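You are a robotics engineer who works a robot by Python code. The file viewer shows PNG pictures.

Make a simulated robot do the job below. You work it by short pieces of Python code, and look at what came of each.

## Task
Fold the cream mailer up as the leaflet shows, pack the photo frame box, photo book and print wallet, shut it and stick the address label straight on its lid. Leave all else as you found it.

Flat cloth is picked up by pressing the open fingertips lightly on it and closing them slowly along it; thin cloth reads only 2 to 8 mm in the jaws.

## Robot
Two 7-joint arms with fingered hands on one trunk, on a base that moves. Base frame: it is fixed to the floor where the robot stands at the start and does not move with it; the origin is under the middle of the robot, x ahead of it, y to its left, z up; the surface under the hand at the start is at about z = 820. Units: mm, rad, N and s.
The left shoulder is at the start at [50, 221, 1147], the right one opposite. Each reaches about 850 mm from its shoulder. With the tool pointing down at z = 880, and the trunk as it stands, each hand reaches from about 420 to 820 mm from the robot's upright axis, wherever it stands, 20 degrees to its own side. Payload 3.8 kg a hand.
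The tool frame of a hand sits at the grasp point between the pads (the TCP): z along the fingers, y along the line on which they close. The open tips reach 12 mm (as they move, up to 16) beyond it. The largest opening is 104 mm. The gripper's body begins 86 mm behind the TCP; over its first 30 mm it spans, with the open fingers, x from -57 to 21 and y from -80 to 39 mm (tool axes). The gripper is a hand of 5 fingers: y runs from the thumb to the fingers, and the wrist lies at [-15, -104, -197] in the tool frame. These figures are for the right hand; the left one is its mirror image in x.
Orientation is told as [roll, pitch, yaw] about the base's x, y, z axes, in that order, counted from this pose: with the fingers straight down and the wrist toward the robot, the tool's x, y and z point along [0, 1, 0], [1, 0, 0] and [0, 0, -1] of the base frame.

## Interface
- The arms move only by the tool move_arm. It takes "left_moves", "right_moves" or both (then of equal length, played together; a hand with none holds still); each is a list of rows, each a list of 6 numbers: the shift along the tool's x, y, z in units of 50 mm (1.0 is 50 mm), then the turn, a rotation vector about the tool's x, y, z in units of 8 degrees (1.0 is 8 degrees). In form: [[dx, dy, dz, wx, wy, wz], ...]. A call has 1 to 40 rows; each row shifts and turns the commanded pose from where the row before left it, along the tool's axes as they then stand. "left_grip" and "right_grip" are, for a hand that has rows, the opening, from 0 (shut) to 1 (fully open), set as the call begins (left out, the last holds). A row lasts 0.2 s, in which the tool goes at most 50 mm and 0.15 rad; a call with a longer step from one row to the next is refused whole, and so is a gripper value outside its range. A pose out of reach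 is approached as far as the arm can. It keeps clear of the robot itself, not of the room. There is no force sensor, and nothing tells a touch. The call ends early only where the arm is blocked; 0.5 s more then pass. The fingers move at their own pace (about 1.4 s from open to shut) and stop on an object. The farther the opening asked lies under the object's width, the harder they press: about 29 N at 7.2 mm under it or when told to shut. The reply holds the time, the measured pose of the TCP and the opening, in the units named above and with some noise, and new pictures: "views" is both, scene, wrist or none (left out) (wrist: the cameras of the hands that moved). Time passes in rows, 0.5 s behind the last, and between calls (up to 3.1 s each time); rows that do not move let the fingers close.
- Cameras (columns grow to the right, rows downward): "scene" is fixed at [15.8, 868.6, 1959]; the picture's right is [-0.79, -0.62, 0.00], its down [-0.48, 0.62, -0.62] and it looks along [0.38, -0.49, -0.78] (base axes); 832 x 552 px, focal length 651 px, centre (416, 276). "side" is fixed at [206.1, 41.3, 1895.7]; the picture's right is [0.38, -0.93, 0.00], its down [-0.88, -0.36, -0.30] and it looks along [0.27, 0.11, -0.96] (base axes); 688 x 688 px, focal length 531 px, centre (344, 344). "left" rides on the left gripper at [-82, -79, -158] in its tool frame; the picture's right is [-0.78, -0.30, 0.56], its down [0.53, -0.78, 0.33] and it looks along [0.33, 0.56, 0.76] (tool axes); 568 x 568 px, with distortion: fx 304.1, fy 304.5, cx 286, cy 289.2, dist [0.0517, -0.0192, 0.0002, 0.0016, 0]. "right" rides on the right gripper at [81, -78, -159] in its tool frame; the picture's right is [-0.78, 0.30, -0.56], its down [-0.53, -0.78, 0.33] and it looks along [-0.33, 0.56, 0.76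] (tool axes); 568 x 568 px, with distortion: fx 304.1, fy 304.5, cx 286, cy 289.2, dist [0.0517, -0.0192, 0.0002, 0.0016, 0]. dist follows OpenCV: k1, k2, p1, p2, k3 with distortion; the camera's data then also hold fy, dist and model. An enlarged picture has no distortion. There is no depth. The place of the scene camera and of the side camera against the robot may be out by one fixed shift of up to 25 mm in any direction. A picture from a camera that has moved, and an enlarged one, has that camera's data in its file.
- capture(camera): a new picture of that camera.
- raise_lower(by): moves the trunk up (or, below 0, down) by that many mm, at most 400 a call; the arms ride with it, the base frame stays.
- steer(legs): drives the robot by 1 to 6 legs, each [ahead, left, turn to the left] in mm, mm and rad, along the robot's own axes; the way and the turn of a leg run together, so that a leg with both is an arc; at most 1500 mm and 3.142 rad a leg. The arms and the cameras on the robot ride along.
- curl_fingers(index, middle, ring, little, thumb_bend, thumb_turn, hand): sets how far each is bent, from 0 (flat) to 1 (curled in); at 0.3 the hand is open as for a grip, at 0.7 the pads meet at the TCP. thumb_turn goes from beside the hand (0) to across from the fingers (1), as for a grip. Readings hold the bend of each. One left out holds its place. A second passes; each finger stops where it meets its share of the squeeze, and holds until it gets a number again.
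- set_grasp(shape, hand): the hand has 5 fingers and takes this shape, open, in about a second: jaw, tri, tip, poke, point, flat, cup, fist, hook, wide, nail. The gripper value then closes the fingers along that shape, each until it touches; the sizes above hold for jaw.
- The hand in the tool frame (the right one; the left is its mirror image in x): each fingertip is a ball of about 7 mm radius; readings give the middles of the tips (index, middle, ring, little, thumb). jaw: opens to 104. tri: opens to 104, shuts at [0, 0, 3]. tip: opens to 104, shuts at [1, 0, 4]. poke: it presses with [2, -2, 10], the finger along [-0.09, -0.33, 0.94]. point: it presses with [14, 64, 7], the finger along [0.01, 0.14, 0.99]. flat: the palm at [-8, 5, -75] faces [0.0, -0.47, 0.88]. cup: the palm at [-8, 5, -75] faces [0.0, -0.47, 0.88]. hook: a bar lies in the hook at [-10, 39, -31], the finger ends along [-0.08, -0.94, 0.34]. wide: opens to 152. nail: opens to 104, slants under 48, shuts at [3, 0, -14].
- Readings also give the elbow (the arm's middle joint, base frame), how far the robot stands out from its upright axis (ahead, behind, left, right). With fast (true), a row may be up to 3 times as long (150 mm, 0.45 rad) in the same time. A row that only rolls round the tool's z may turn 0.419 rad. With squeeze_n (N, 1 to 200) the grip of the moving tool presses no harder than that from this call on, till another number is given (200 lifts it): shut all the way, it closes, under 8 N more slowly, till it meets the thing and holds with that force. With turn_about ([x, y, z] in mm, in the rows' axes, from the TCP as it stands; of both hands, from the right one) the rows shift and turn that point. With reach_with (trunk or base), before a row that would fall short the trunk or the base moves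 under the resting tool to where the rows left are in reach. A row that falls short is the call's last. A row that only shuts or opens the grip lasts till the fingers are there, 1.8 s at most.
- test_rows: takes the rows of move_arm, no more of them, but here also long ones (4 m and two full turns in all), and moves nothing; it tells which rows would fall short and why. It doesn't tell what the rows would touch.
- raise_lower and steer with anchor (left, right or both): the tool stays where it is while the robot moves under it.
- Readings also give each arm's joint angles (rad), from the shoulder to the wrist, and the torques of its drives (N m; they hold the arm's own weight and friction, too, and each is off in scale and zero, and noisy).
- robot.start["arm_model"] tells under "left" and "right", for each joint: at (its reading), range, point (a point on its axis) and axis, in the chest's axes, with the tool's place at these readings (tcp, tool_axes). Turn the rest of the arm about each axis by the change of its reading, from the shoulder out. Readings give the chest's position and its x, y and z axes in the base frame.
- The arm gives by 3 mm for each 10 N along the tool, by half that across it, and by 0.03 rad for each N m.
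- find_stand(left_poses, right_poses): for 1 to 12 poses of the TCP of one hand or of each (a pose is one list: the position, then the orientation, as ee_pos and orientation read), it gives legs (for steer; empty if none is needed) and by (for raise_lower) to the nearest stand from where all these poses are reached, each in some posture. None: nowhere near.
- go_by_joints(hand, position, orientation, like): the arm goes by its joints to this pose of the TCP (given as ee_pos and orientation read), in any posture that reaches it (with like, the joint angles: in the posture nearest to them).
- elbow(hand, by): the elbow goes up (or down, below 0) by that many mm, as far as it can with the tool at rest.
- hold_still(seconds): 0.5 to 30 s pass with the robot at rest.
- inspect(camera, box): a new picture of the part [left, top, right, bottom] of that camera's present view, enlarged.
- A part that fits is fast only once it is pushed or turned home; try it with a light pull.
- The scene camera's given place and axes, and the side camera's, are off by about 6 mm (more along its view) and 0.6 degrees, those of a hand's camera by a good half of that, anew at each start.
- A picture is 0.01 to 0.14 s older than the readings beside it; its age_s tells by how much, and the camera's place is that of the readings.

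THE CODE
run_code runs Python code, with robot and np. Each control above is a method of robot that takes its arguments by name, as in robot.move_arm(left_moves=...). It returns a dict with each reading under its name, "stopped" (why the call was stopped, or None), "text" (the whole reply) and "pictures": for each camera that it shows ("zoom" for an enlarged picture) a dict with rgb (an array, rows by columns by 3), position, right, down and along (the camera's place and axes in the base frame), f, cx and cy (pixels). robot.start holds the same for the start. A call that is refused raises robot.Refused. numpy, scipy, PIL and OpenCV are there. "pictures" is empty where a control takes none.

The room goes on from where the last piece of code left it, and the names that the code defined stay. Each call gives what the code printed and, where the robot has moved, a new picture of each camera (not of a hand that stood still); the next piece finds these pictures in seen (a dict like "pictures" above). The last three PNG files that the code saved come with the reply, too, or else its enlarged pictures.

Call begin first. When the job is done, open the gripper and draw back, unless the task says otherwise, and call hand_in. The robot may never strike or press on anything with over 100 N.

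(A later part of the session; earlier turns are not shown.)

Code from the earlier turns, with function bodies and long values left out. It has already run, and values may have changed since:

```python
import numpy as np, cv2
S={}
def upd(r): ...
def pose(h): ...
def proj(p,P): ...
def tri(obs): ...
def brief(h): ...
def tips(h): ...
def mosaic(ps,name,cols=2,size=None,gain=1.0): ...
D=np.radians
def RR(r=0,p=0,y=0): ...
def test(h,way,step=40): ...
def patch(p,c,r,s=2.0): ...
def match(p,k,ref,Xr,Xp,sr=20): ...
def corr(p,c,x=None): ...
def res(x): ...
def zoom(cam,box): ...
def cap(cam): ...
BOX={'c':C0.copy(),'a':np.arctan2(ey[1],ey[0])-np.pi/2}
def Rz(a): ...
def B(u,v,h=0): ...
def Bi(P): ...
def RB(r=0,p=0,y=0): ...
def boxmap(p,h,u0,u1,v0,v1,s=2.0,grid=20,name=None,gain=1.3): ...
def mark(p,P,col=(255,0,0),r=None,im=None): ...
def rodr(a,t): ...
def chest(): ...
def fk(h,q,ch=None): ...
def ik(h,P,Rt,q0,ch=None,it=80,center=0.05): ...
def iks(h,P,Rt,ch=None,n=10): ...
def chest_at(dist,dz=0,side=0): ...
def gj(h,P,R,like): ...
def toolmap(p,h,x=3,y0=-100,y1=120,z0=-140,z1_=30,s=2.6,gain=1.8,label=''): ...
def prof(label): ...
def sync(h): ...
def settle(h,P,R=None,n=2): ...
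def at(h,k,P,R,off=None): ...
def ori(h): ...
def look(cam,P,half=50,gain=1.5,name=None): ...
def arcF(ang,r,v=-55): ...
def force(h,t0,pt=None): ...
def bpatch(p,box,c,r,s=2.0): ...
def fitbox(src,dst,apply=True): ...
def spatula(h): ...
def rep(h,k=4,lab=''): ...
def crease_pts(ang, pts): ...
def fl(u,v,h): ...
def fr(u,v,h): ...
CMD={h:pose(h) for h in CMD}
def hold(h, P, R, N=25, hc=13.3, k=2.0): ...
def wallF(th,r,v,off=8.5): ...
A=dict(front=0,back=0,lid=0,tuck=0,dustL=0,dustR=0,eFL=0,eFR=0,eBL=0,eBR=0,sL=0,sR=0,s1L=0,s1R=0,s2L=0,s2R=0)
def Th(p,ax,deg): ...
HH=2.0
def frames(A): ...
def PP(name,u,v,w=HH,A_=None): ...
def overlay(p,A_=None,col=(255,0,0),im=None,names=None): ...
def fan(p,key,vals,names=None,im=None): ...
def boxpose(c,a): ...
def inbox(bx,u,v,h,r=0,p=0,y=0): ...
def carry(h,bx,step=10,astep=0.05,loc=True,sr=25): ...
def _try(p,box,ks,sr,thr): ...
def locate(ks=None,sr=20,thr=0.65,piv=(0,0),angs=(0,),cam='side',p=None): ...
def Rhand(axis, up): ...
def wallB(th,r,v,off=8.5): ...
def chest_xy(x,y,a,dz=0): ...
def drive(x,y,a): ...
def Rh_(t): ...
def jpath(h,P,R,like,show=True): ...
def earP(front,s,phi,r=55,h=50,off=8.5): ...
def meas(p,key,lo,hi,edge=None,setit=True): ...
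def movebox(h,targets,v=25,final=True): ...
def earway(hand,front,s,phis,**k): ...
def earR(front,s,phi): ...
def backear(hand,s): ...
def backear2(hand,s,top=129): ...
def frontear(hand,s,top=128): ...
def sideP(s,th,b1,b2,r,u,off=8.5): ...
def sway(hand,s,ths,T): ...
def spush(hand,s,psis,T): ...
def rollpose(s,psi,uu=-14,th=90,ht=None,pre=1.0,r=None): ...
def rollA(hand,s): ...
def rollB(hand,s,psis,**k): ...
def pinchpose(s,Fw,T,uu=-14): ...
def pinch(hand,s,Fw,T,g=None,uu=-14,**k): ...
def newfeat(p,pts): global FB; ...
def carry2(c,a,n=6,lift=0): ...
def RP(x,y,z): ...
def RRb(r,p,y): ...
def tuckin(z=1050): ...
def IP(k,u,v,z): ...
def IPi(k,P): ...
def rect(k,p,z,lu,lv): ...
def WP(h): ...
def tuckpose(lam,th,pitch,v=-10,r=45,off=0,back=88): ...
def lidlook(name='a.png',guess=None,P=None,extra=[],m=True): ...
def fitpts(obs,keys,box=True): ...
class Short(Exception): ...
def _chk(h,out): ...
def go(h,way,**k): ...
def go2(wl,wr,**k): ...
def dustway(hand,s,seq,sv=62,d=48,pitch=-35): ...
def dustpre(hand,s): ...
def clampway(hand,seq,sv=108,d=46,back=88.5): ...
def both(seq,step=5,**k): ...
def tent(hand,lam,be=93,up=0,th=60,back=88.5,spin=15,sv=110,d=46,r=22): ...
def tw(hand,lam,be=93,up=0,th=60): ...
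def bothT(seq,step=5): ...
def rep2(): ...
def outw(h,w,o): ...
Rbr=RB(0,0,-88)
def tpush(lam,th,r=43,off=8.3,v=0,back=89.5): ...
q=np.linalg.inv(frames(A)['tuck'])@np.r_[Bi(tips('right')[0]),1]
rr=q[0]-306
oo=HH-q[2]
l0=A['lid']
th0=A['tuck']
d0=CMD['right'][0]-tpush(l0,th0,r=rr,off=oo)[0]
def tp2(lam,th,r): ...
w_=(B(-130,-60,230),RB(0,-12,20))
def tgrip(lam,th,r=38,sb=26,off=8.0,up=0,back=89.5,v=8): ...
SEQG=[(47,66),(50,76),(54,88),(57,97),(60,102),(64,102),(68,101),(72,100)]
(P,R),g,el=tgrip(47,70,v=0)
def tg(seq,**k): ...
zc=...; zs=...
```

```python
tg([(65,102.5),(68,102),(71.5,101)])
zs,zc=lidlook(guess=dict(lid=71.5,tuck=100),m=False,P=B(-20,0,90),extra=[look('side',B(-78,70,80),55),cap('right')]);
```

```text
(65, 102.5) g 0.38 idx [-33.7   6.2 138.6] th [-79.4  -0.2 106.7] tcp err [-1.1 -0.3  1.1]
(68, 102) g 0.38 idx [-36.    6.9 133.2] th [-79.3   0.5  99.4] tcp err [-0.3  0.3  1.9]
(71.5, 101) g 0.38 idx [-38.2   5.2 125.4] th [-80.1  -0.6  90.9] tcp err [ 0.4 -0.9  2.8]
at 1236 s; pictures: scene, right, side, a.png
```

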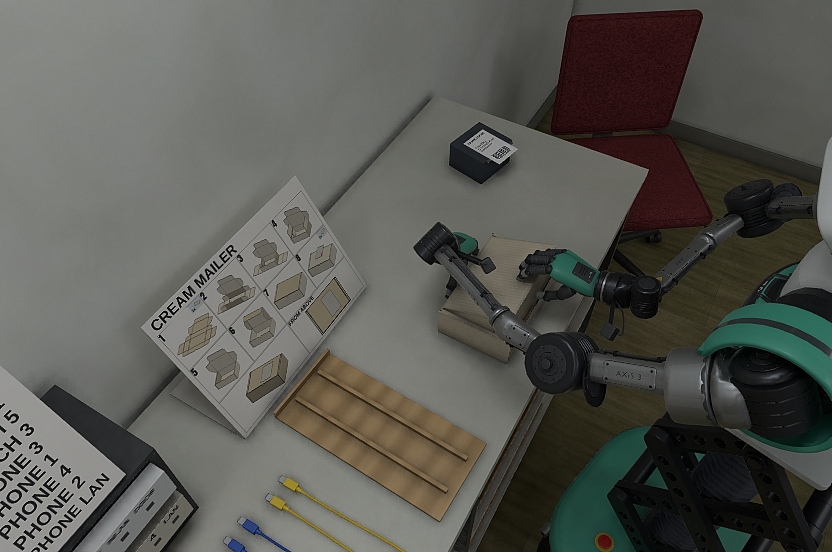

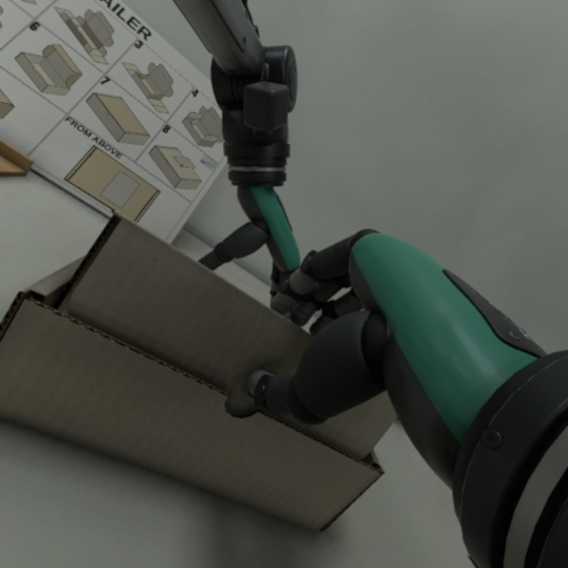

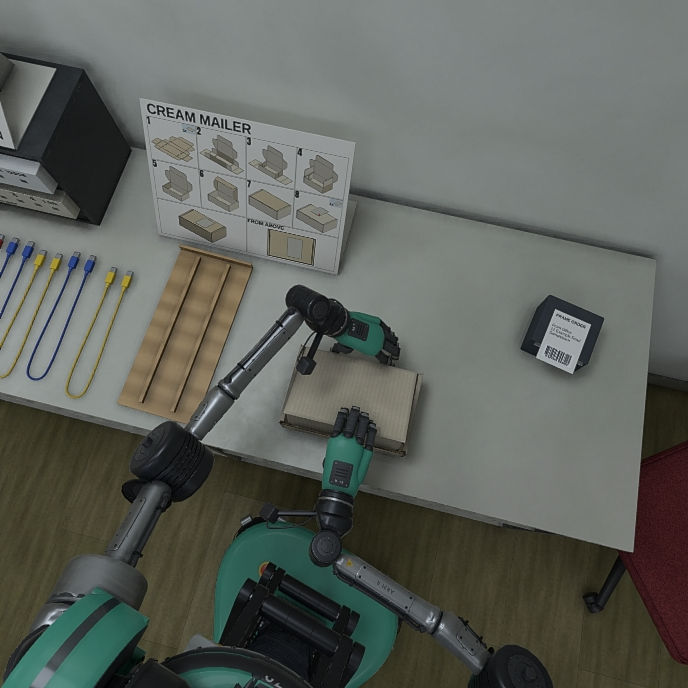

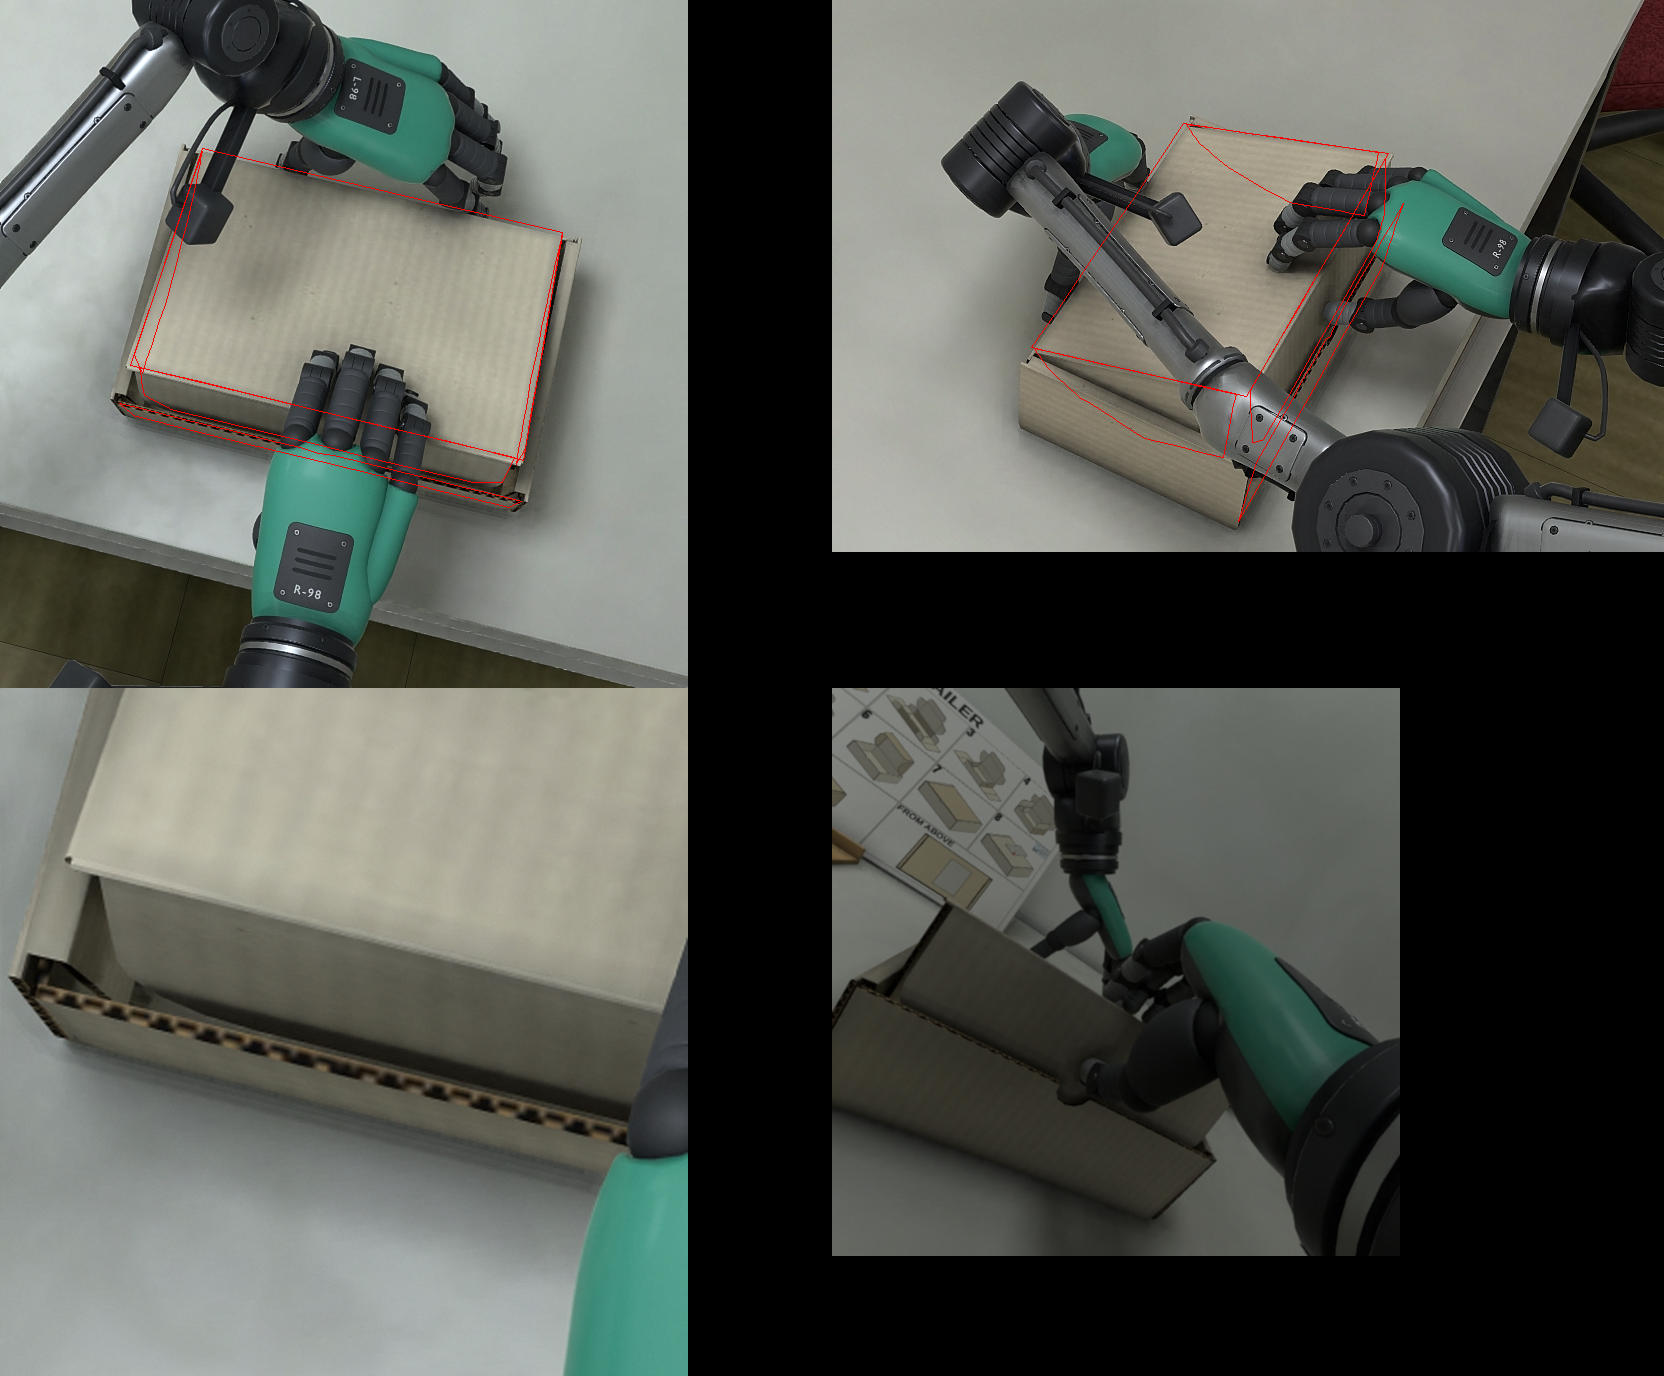

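```python
def fpose(lam,g,pitch,sb=26,off=8.0,v=8):
    F=Bi(PP('lid',306-sb,0,HH-off,{**A,'back':90,'lid':lam})); R=RB(0,pitch,0); return B(F[0],v,F[2])-R@[0,7+52*g,3.3],R
for g,pt,v in ((0.46,-37,0),(0.55,-31,2),(0.63,-24,4),(0.7,-17,6)):
    go('right',fpose(71,g,pt,v=v),grip=g,step=4,astep=0.05); tp=Bi(tips('right')); print(g,tp[0],tp[4])
t0=S['right_joint torques']
for lam in (78,84,88,90.5):
    go('right',fpose(lam,0.7,-17,v=6),step=3); tp=Bi(tips('right')); print(lam,tp[0],tp[1],force('right',t0))
zs,zc=lidlook(guess=dict(back=90,lid=90,tuck=88),m=False,P=B(-20,0,90),extra=[look('side',B(-78,70,80),55),cap('right')]);
```

```text
0.46 [-35.5   4.6 125.8] [-86.4  -2.3  88.1]
0.55 [-37.8   9.9 125.2] [-100.8    3.3   88.9]
0.63 [-37.7  10.8 123.9] [-112.4    4.5   91.8]
0.7 [-38.8  10.6 125.4] [-122.8    6.6   99.9]
78 [-42.8  11.3 111.2] [-43.1  -5.2 111.8] [-0.5 -0.9 -2.9]
84 [-44.4  12.3  98.8] [-44.9  -4.5  98.2] [-1.5  0.4 -2.1]
88 [-46.6  11.2  89.2] [-47.1  -5.6  88.6] [-0.7  0.1 -2.9]
90.5 [-46.3  11.   83. ] [-45.8  -5.6  83.3] [-1.3 -0.4 -2.1]
at 1245 s; pictures: scene, right, side, a.png
```

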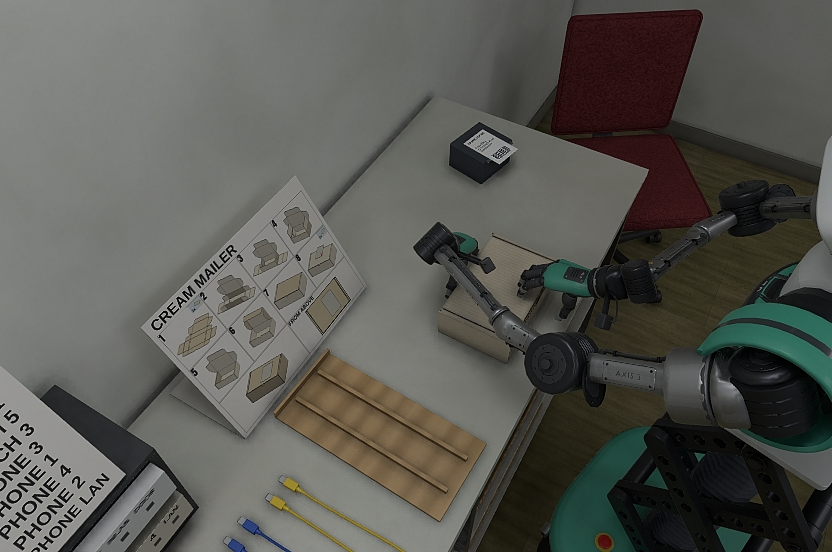

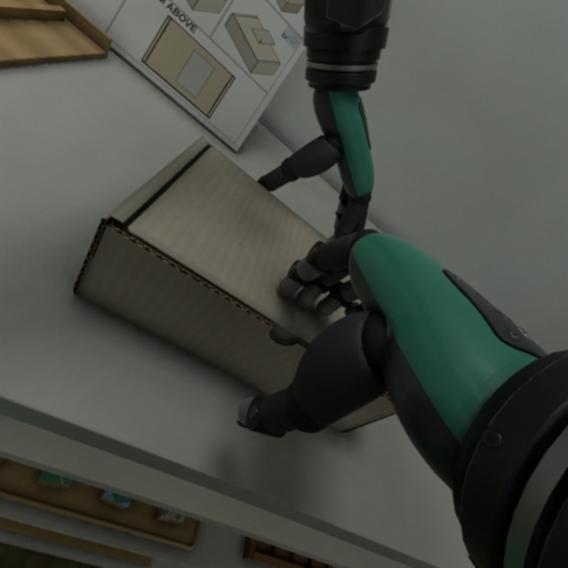

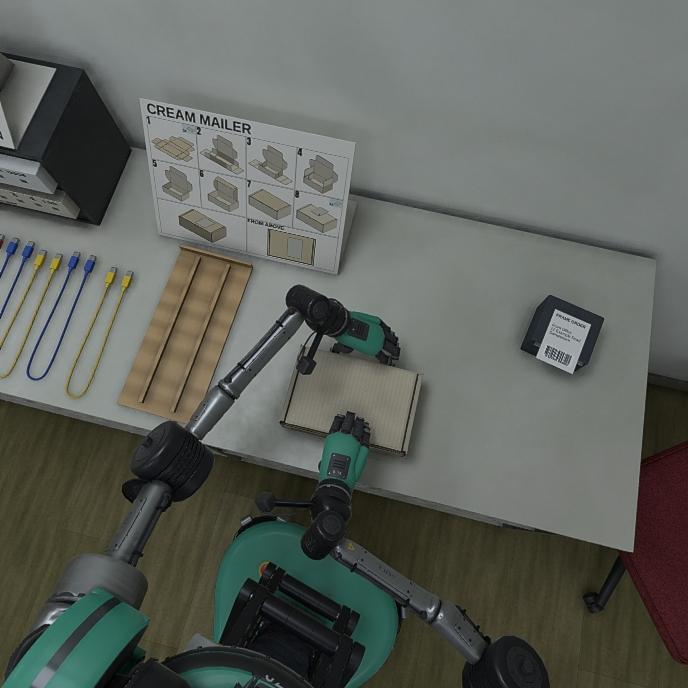

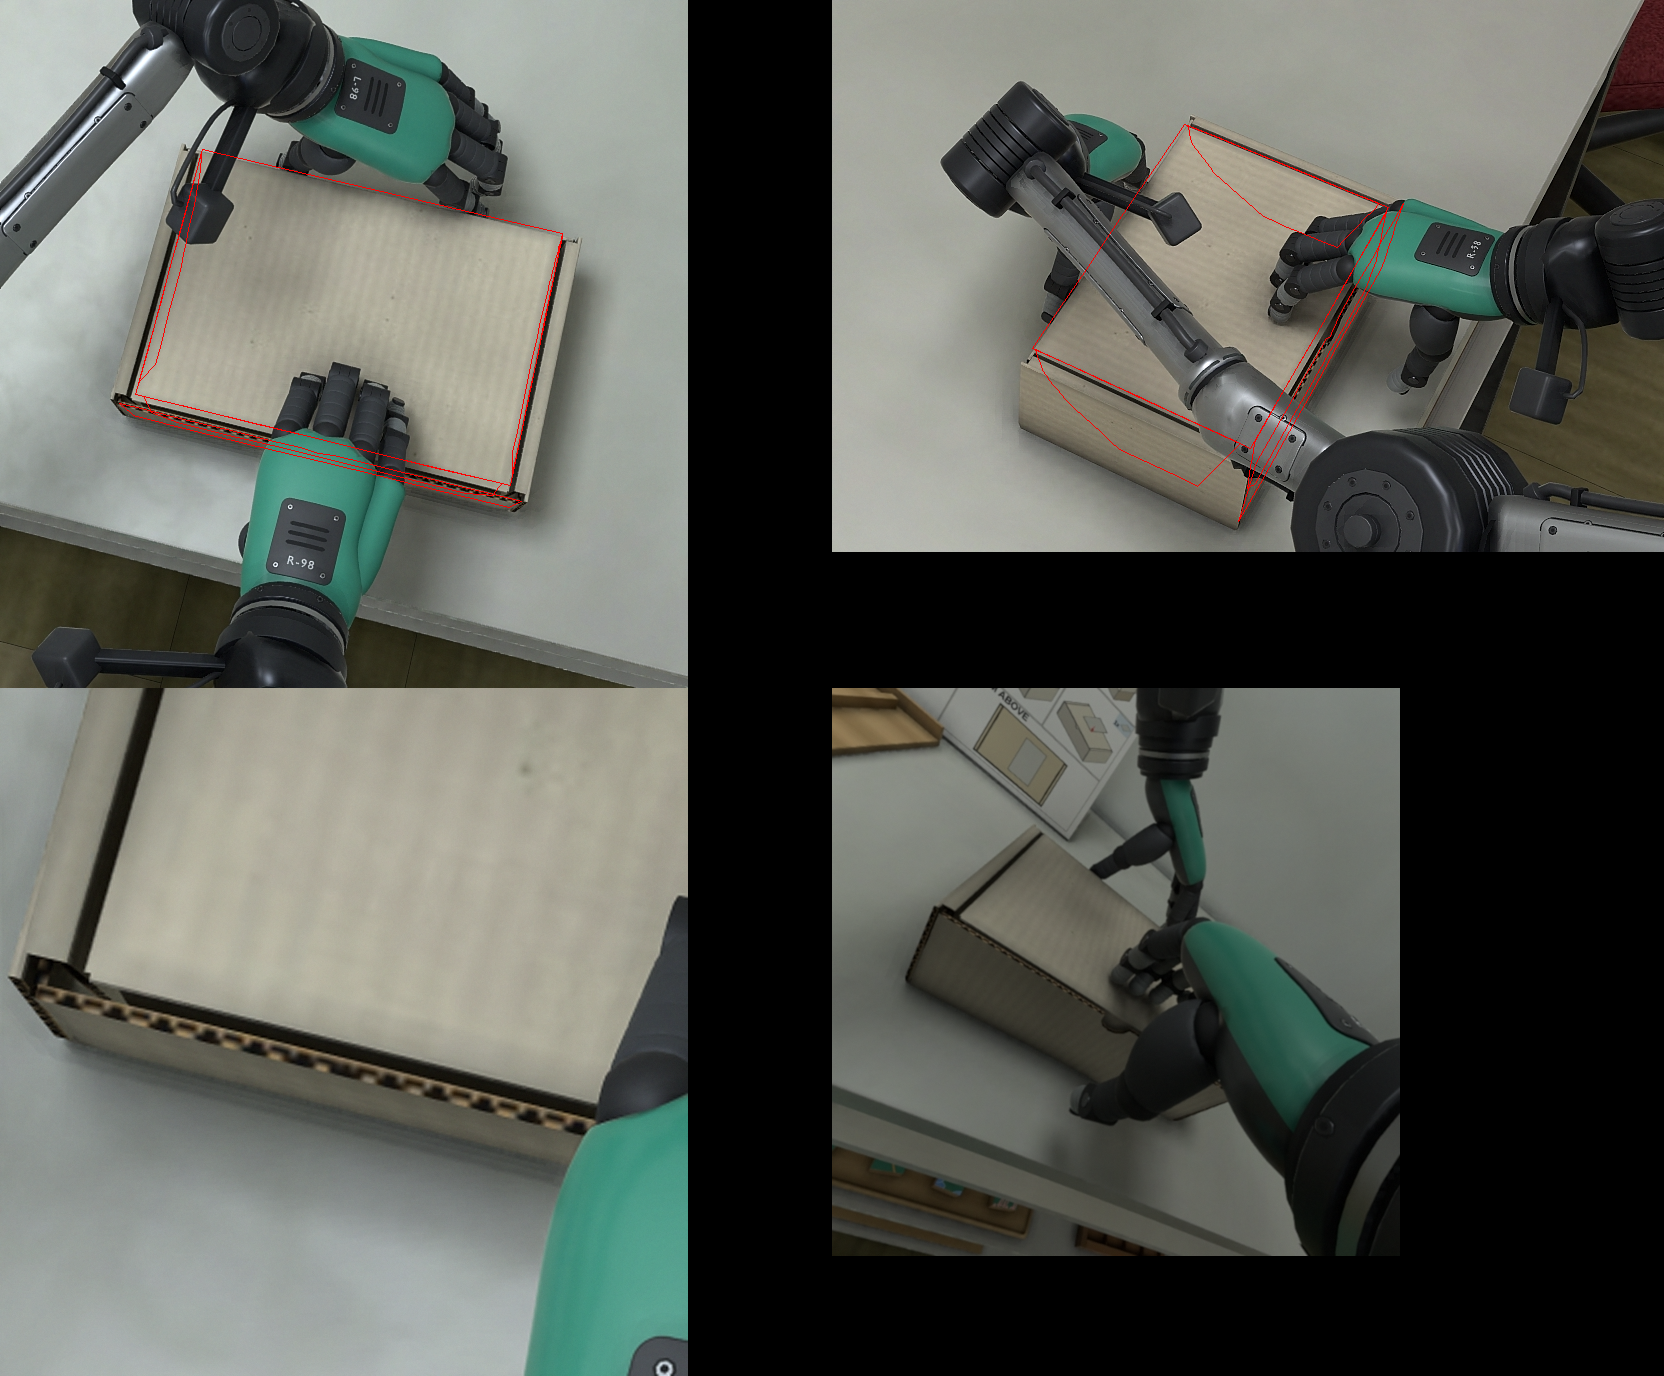

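```python
go('right',fpose(91.8,0.7,-17,v=6),step=2); tp=Bi(tips('right')); print(tp[0],tp[1],force('right',t0))
go('right',fpose(84,0.7,-17,v=6),step=3); go('right',(CMD['right'][0]+Rz(BOX['a'])@[-15,0,25],None),step=10)
i0=look('right',B(-78,70,75),60,gain=1.8)
go('left',(B(110,0,55),Rbr),step=5); go('left',[(B(110,10,150),Rbr),(B(20,200,250),RB(0,0,-80))],step=20)
upd(robot.hold_still(seconds=5))
i1=look('right',B(-78,70,75),60,gain=1.8)
zs,zc=lidlook(guess=dict(back=90,lid=90,tuck=88),m=False,P=B(-20,0,90),extra=[i0,i1]);
```

```text
[-47.1  11.2  80.6] [-46.5  -5.4  80.9] [-1.9 -0.1 -1.5]
at 1258 s; pictures: scene, right, left, side, a.png
```

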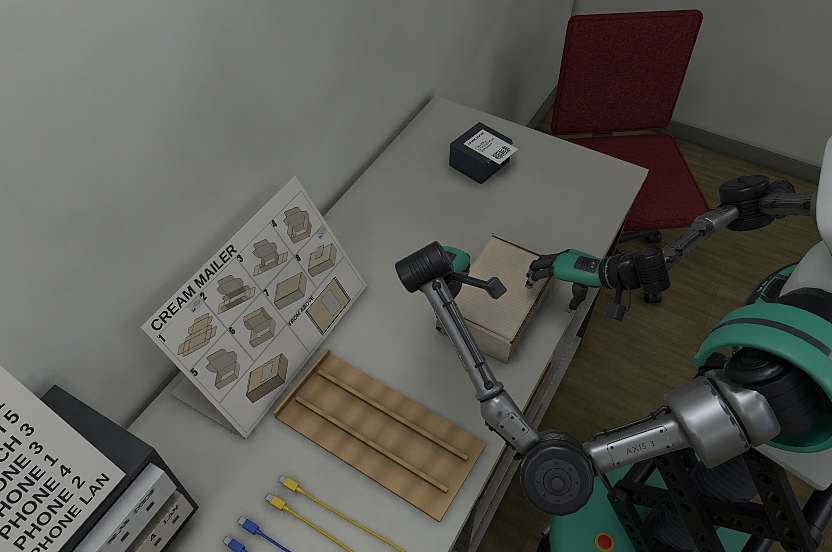

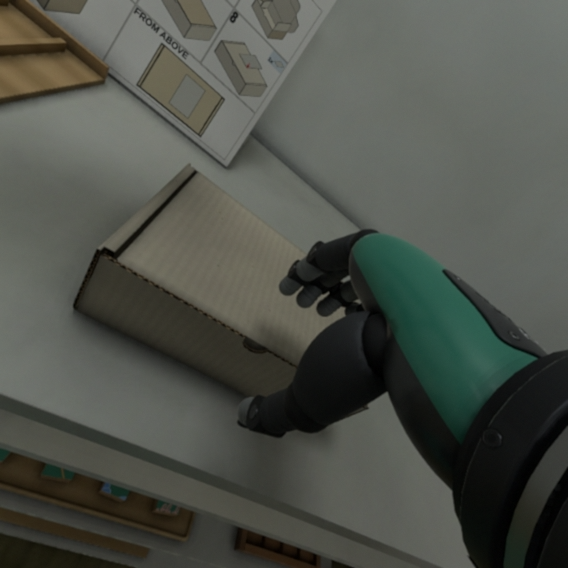

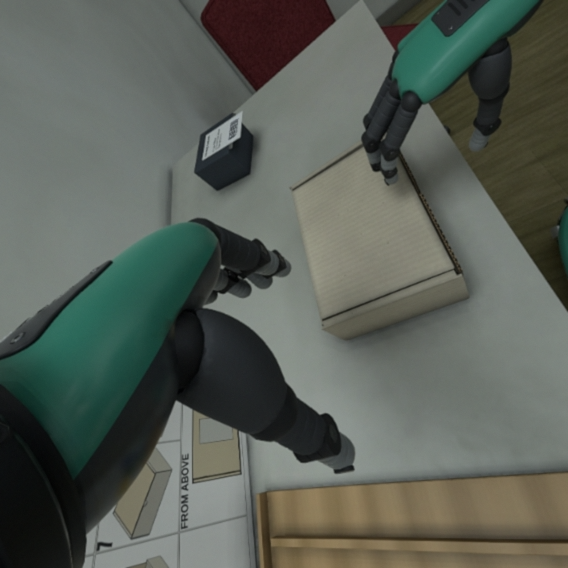

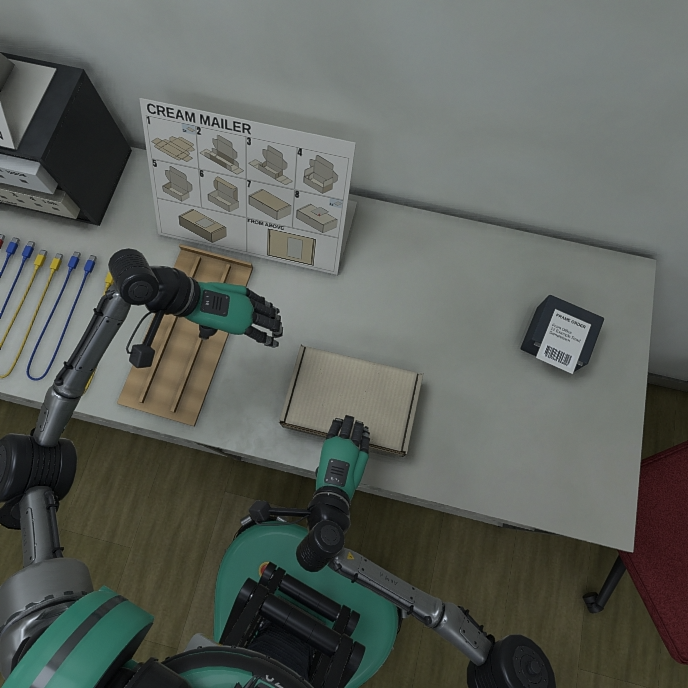

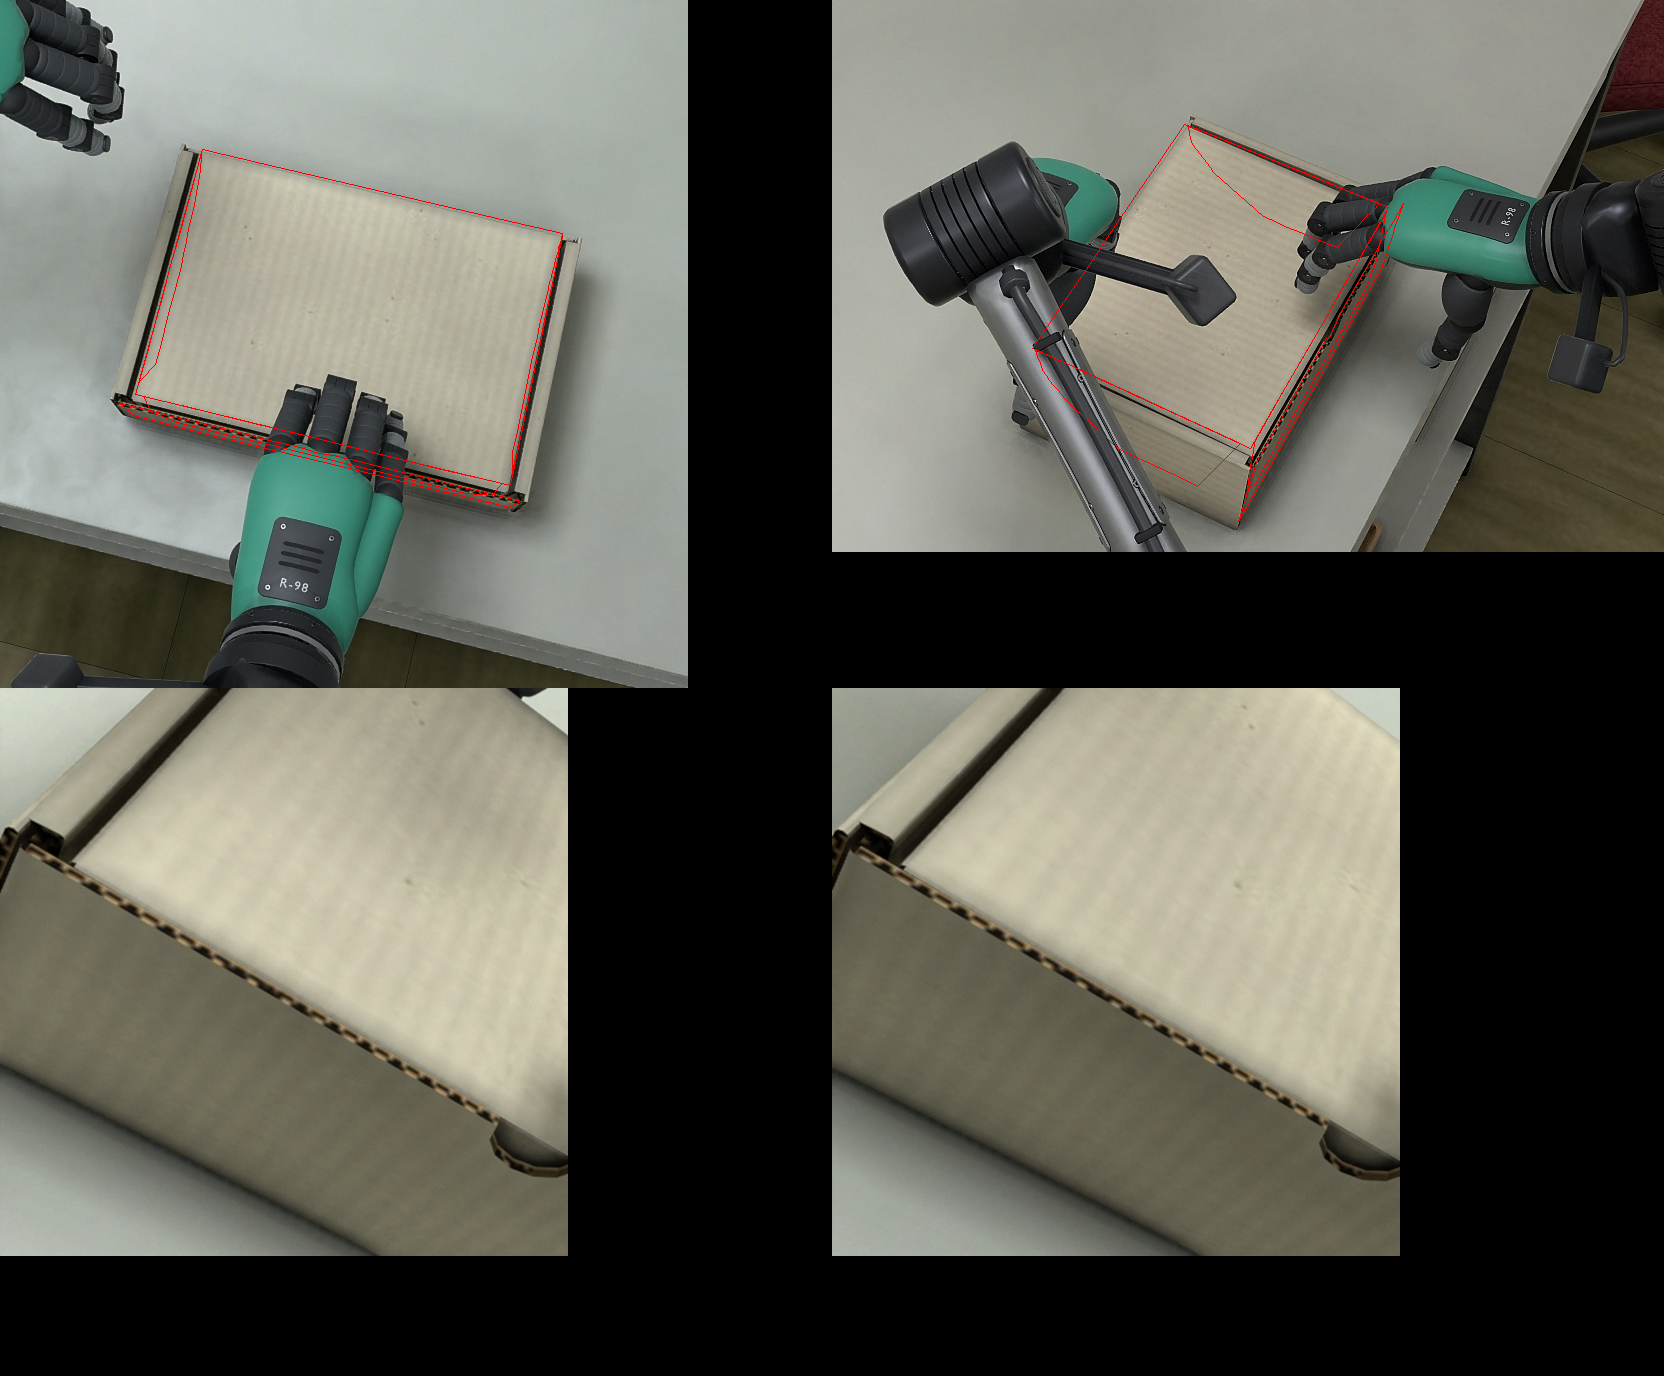

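```python
go('right',(B(-110,-130,200),RB(0,-10,25)))
go('left',(B(-110,240,250),RB(0,0,-65)))
LS=look('side',[700,-250,890],95); LC=look('scene',[700,-250,880],85)
LL=look('left',[700,-250,880],90,gain=1.5)
mosaic([LS,LC,LL],'a.png')
```

```text
at 1262 s; pictures: scene, right, left, side, a.png
```

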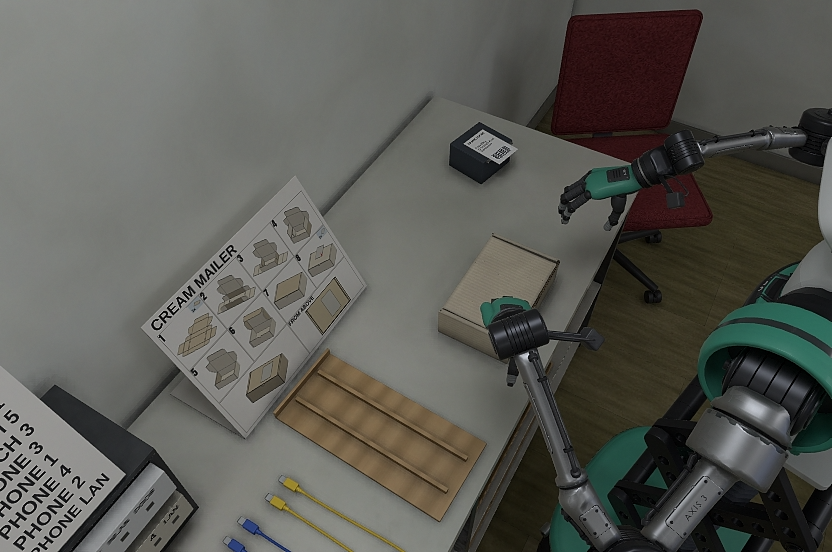

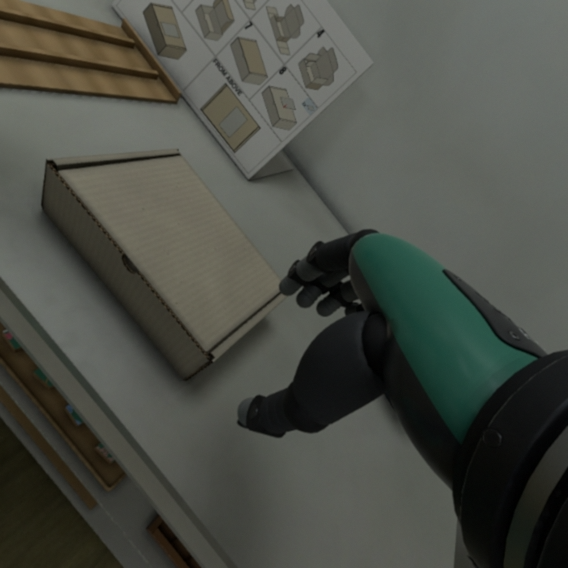

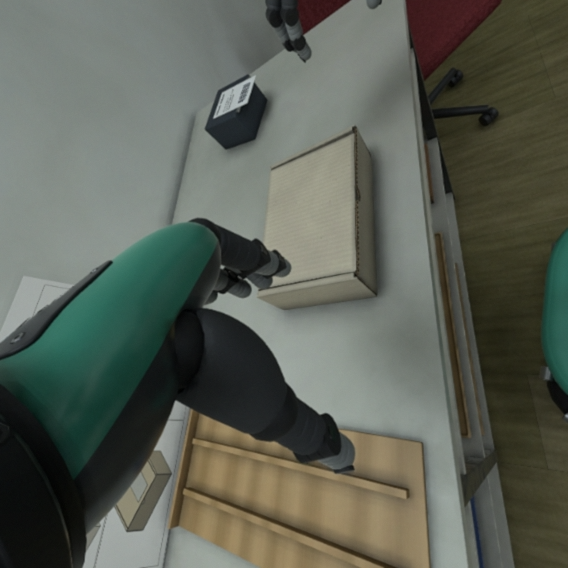

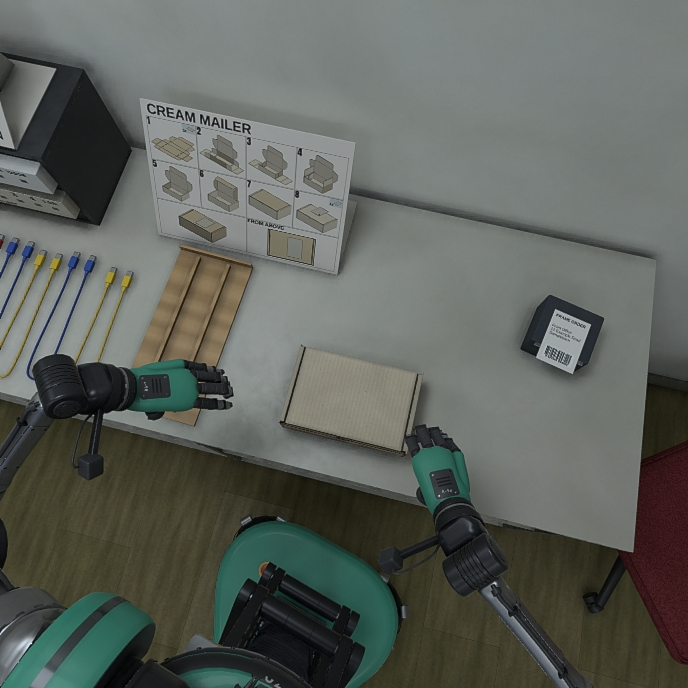

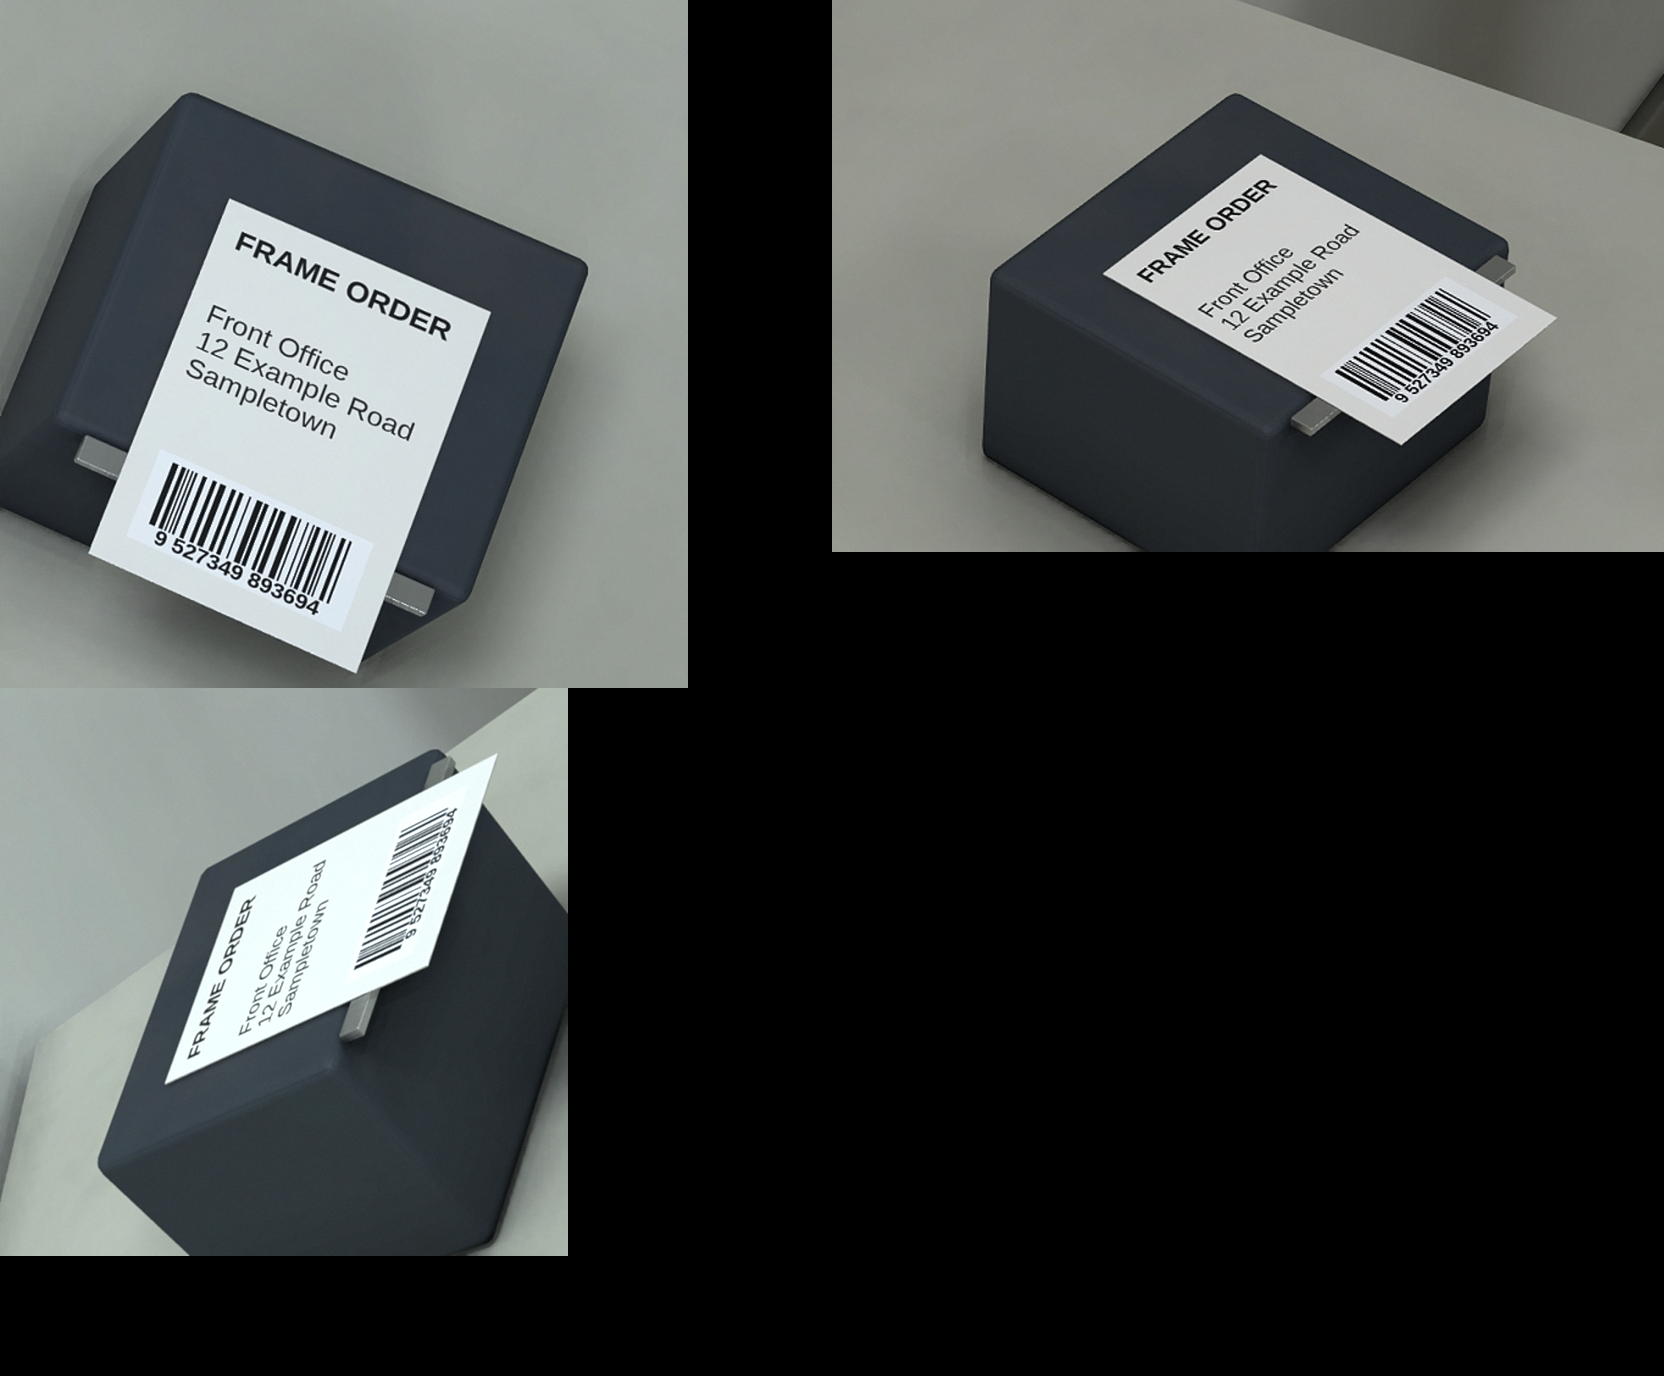

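```python
LB=[]
for nm,a,b,c in (('RL',(229,199),(1103,273),(165,1083)),('RR',(491,312),(1261,155),(235,888)),('FR',(357,673),(1557,318),(497,753)),('FL',(89,553),(1402,445),(429,965)),('barL',(76,457),(1310,431),(360,1033)),('barR',(426,612),(1515,267),(455,762))):
    X,r=tri([(LS,*a),(LC,b[0]-832,b[1]),(LL,c[0],c[1]-688)]); X2,r2=tri([(LS,*a),(LC,b[0]-832,b[1])]); print(nm,X,np.round(r,1),X2); LB.append(X)
LB=np.array(LB); print(np.linalg.norm(LB[:4]-np.roll(LB[:4],1,0),axis=1),LB[:4].mean(0),np.degrees(np.arctan2(*((LB[0]+LB[1]-LB[2]-LB[3])[[1,0]]))))
```

```text
RL [ 728.4 -209.6  891.1] [0.3 1.9 1.7] [ 726.2 -208.3  894.9]
RR [ 722.8 -285.7  890.7] [0.3 1.9 1.6] [ 720.7 -284.3  894.3]
FR [ 609.  -277.2  890.9] [0.3 1.7 1.5] [ 607.3 -276.   894.2]
FL [ 614.6 -201.4  890.6] [0.4 1.8 1.5] [ 612.9 -200.2  894.1]
barL [ 640.4 -191.1  888.8] [0.4 2.1 1.8] [ 638.3 -189.8  893. ]
barR [ 633.5 -291.9  887.5] [0.8 2.4 1.7] [ 631.  -289.4  892.9]
[114.1  76.3 114.1  76.1] [ 668.7 -243.5  890.8] -4.188832876781756
at 1262 s; pictures: none, as the robot has not moved
```

```python
upd(robot.set_grasp(shape='tri',hand='right'))
tuckin(z=1080)
drive(-110,-90,-2)
AL=D(-4.2); CL=np.array([667.5,-242.8]); ZL=892.5
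def LP(u,v,h): return np.r_[CL,ZL]+Rz(AL)@[u,v,h]
def LPi(P): return (np.array(P)-np.r_[CL,ZL])@Rz(AL)
Rl=RR(0,-60,-4.2)
wl_=[(LP(-150,0,130),RR(0,-25,10)),(LP(-110,0,40),Rl),(LP(-90,0,0),Rl)]
t_=test('right',wl_+[(LP(-47,0,0),Rl),(LP(-60,0,90),Rl)]); print(t_[:300])
if t_.startswith('every'):
    go('right',wl_[:2],grip=0.25,step=20); print(S['right_elbow'],S['right_joint angles'],fk('right',S['right_joint angles'])[2].round(0))
    wl2=(np.array([430,-40,1000.]),RR(0,-10,-50)); print(test('left',wl2)[:200])
mosaic([look('scene',LP(-180,0,0),220),cap('right')],'a.png')
```

```text
drive None [-109.4, -86.1, -0.035]
every row is in reach
right fingertips at the last pose, as now bent (base frame): [[639.0, -234.0, 1032.0], [639.0, -251.0, 1031.0], [554.0, -260.0, 1004.0], [547.0, -271.0, 1006.0], [579.0, -237.0, 930.0]]
[62.8, -409.6, 1003.6] [0.597, 0.414, -0.899, 1.351, -1.225, -0.735, 1.901] [[ -88. -239. 1233.]
 [ -91. -308. 1233.]
 [ -51. -345. 1165.]
 [  63. -410. 1005.]
 [ 155. -366.  969.]
 [ 335. -236.  941.]
 [ 389. -240.  947.]]
every row is in reach
left fingertips at the last pose, as now bent (base frame): [[461.0, -88.0, 1007.0], [476.0, -78.0, 1007.0], [489.0, -68.0, 1011.0], [496.0, -53.0, 1029.0], [392.0, 4.0, 988.0]]
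at 1272 s; pictures: scene, right, left, side, a.png
```

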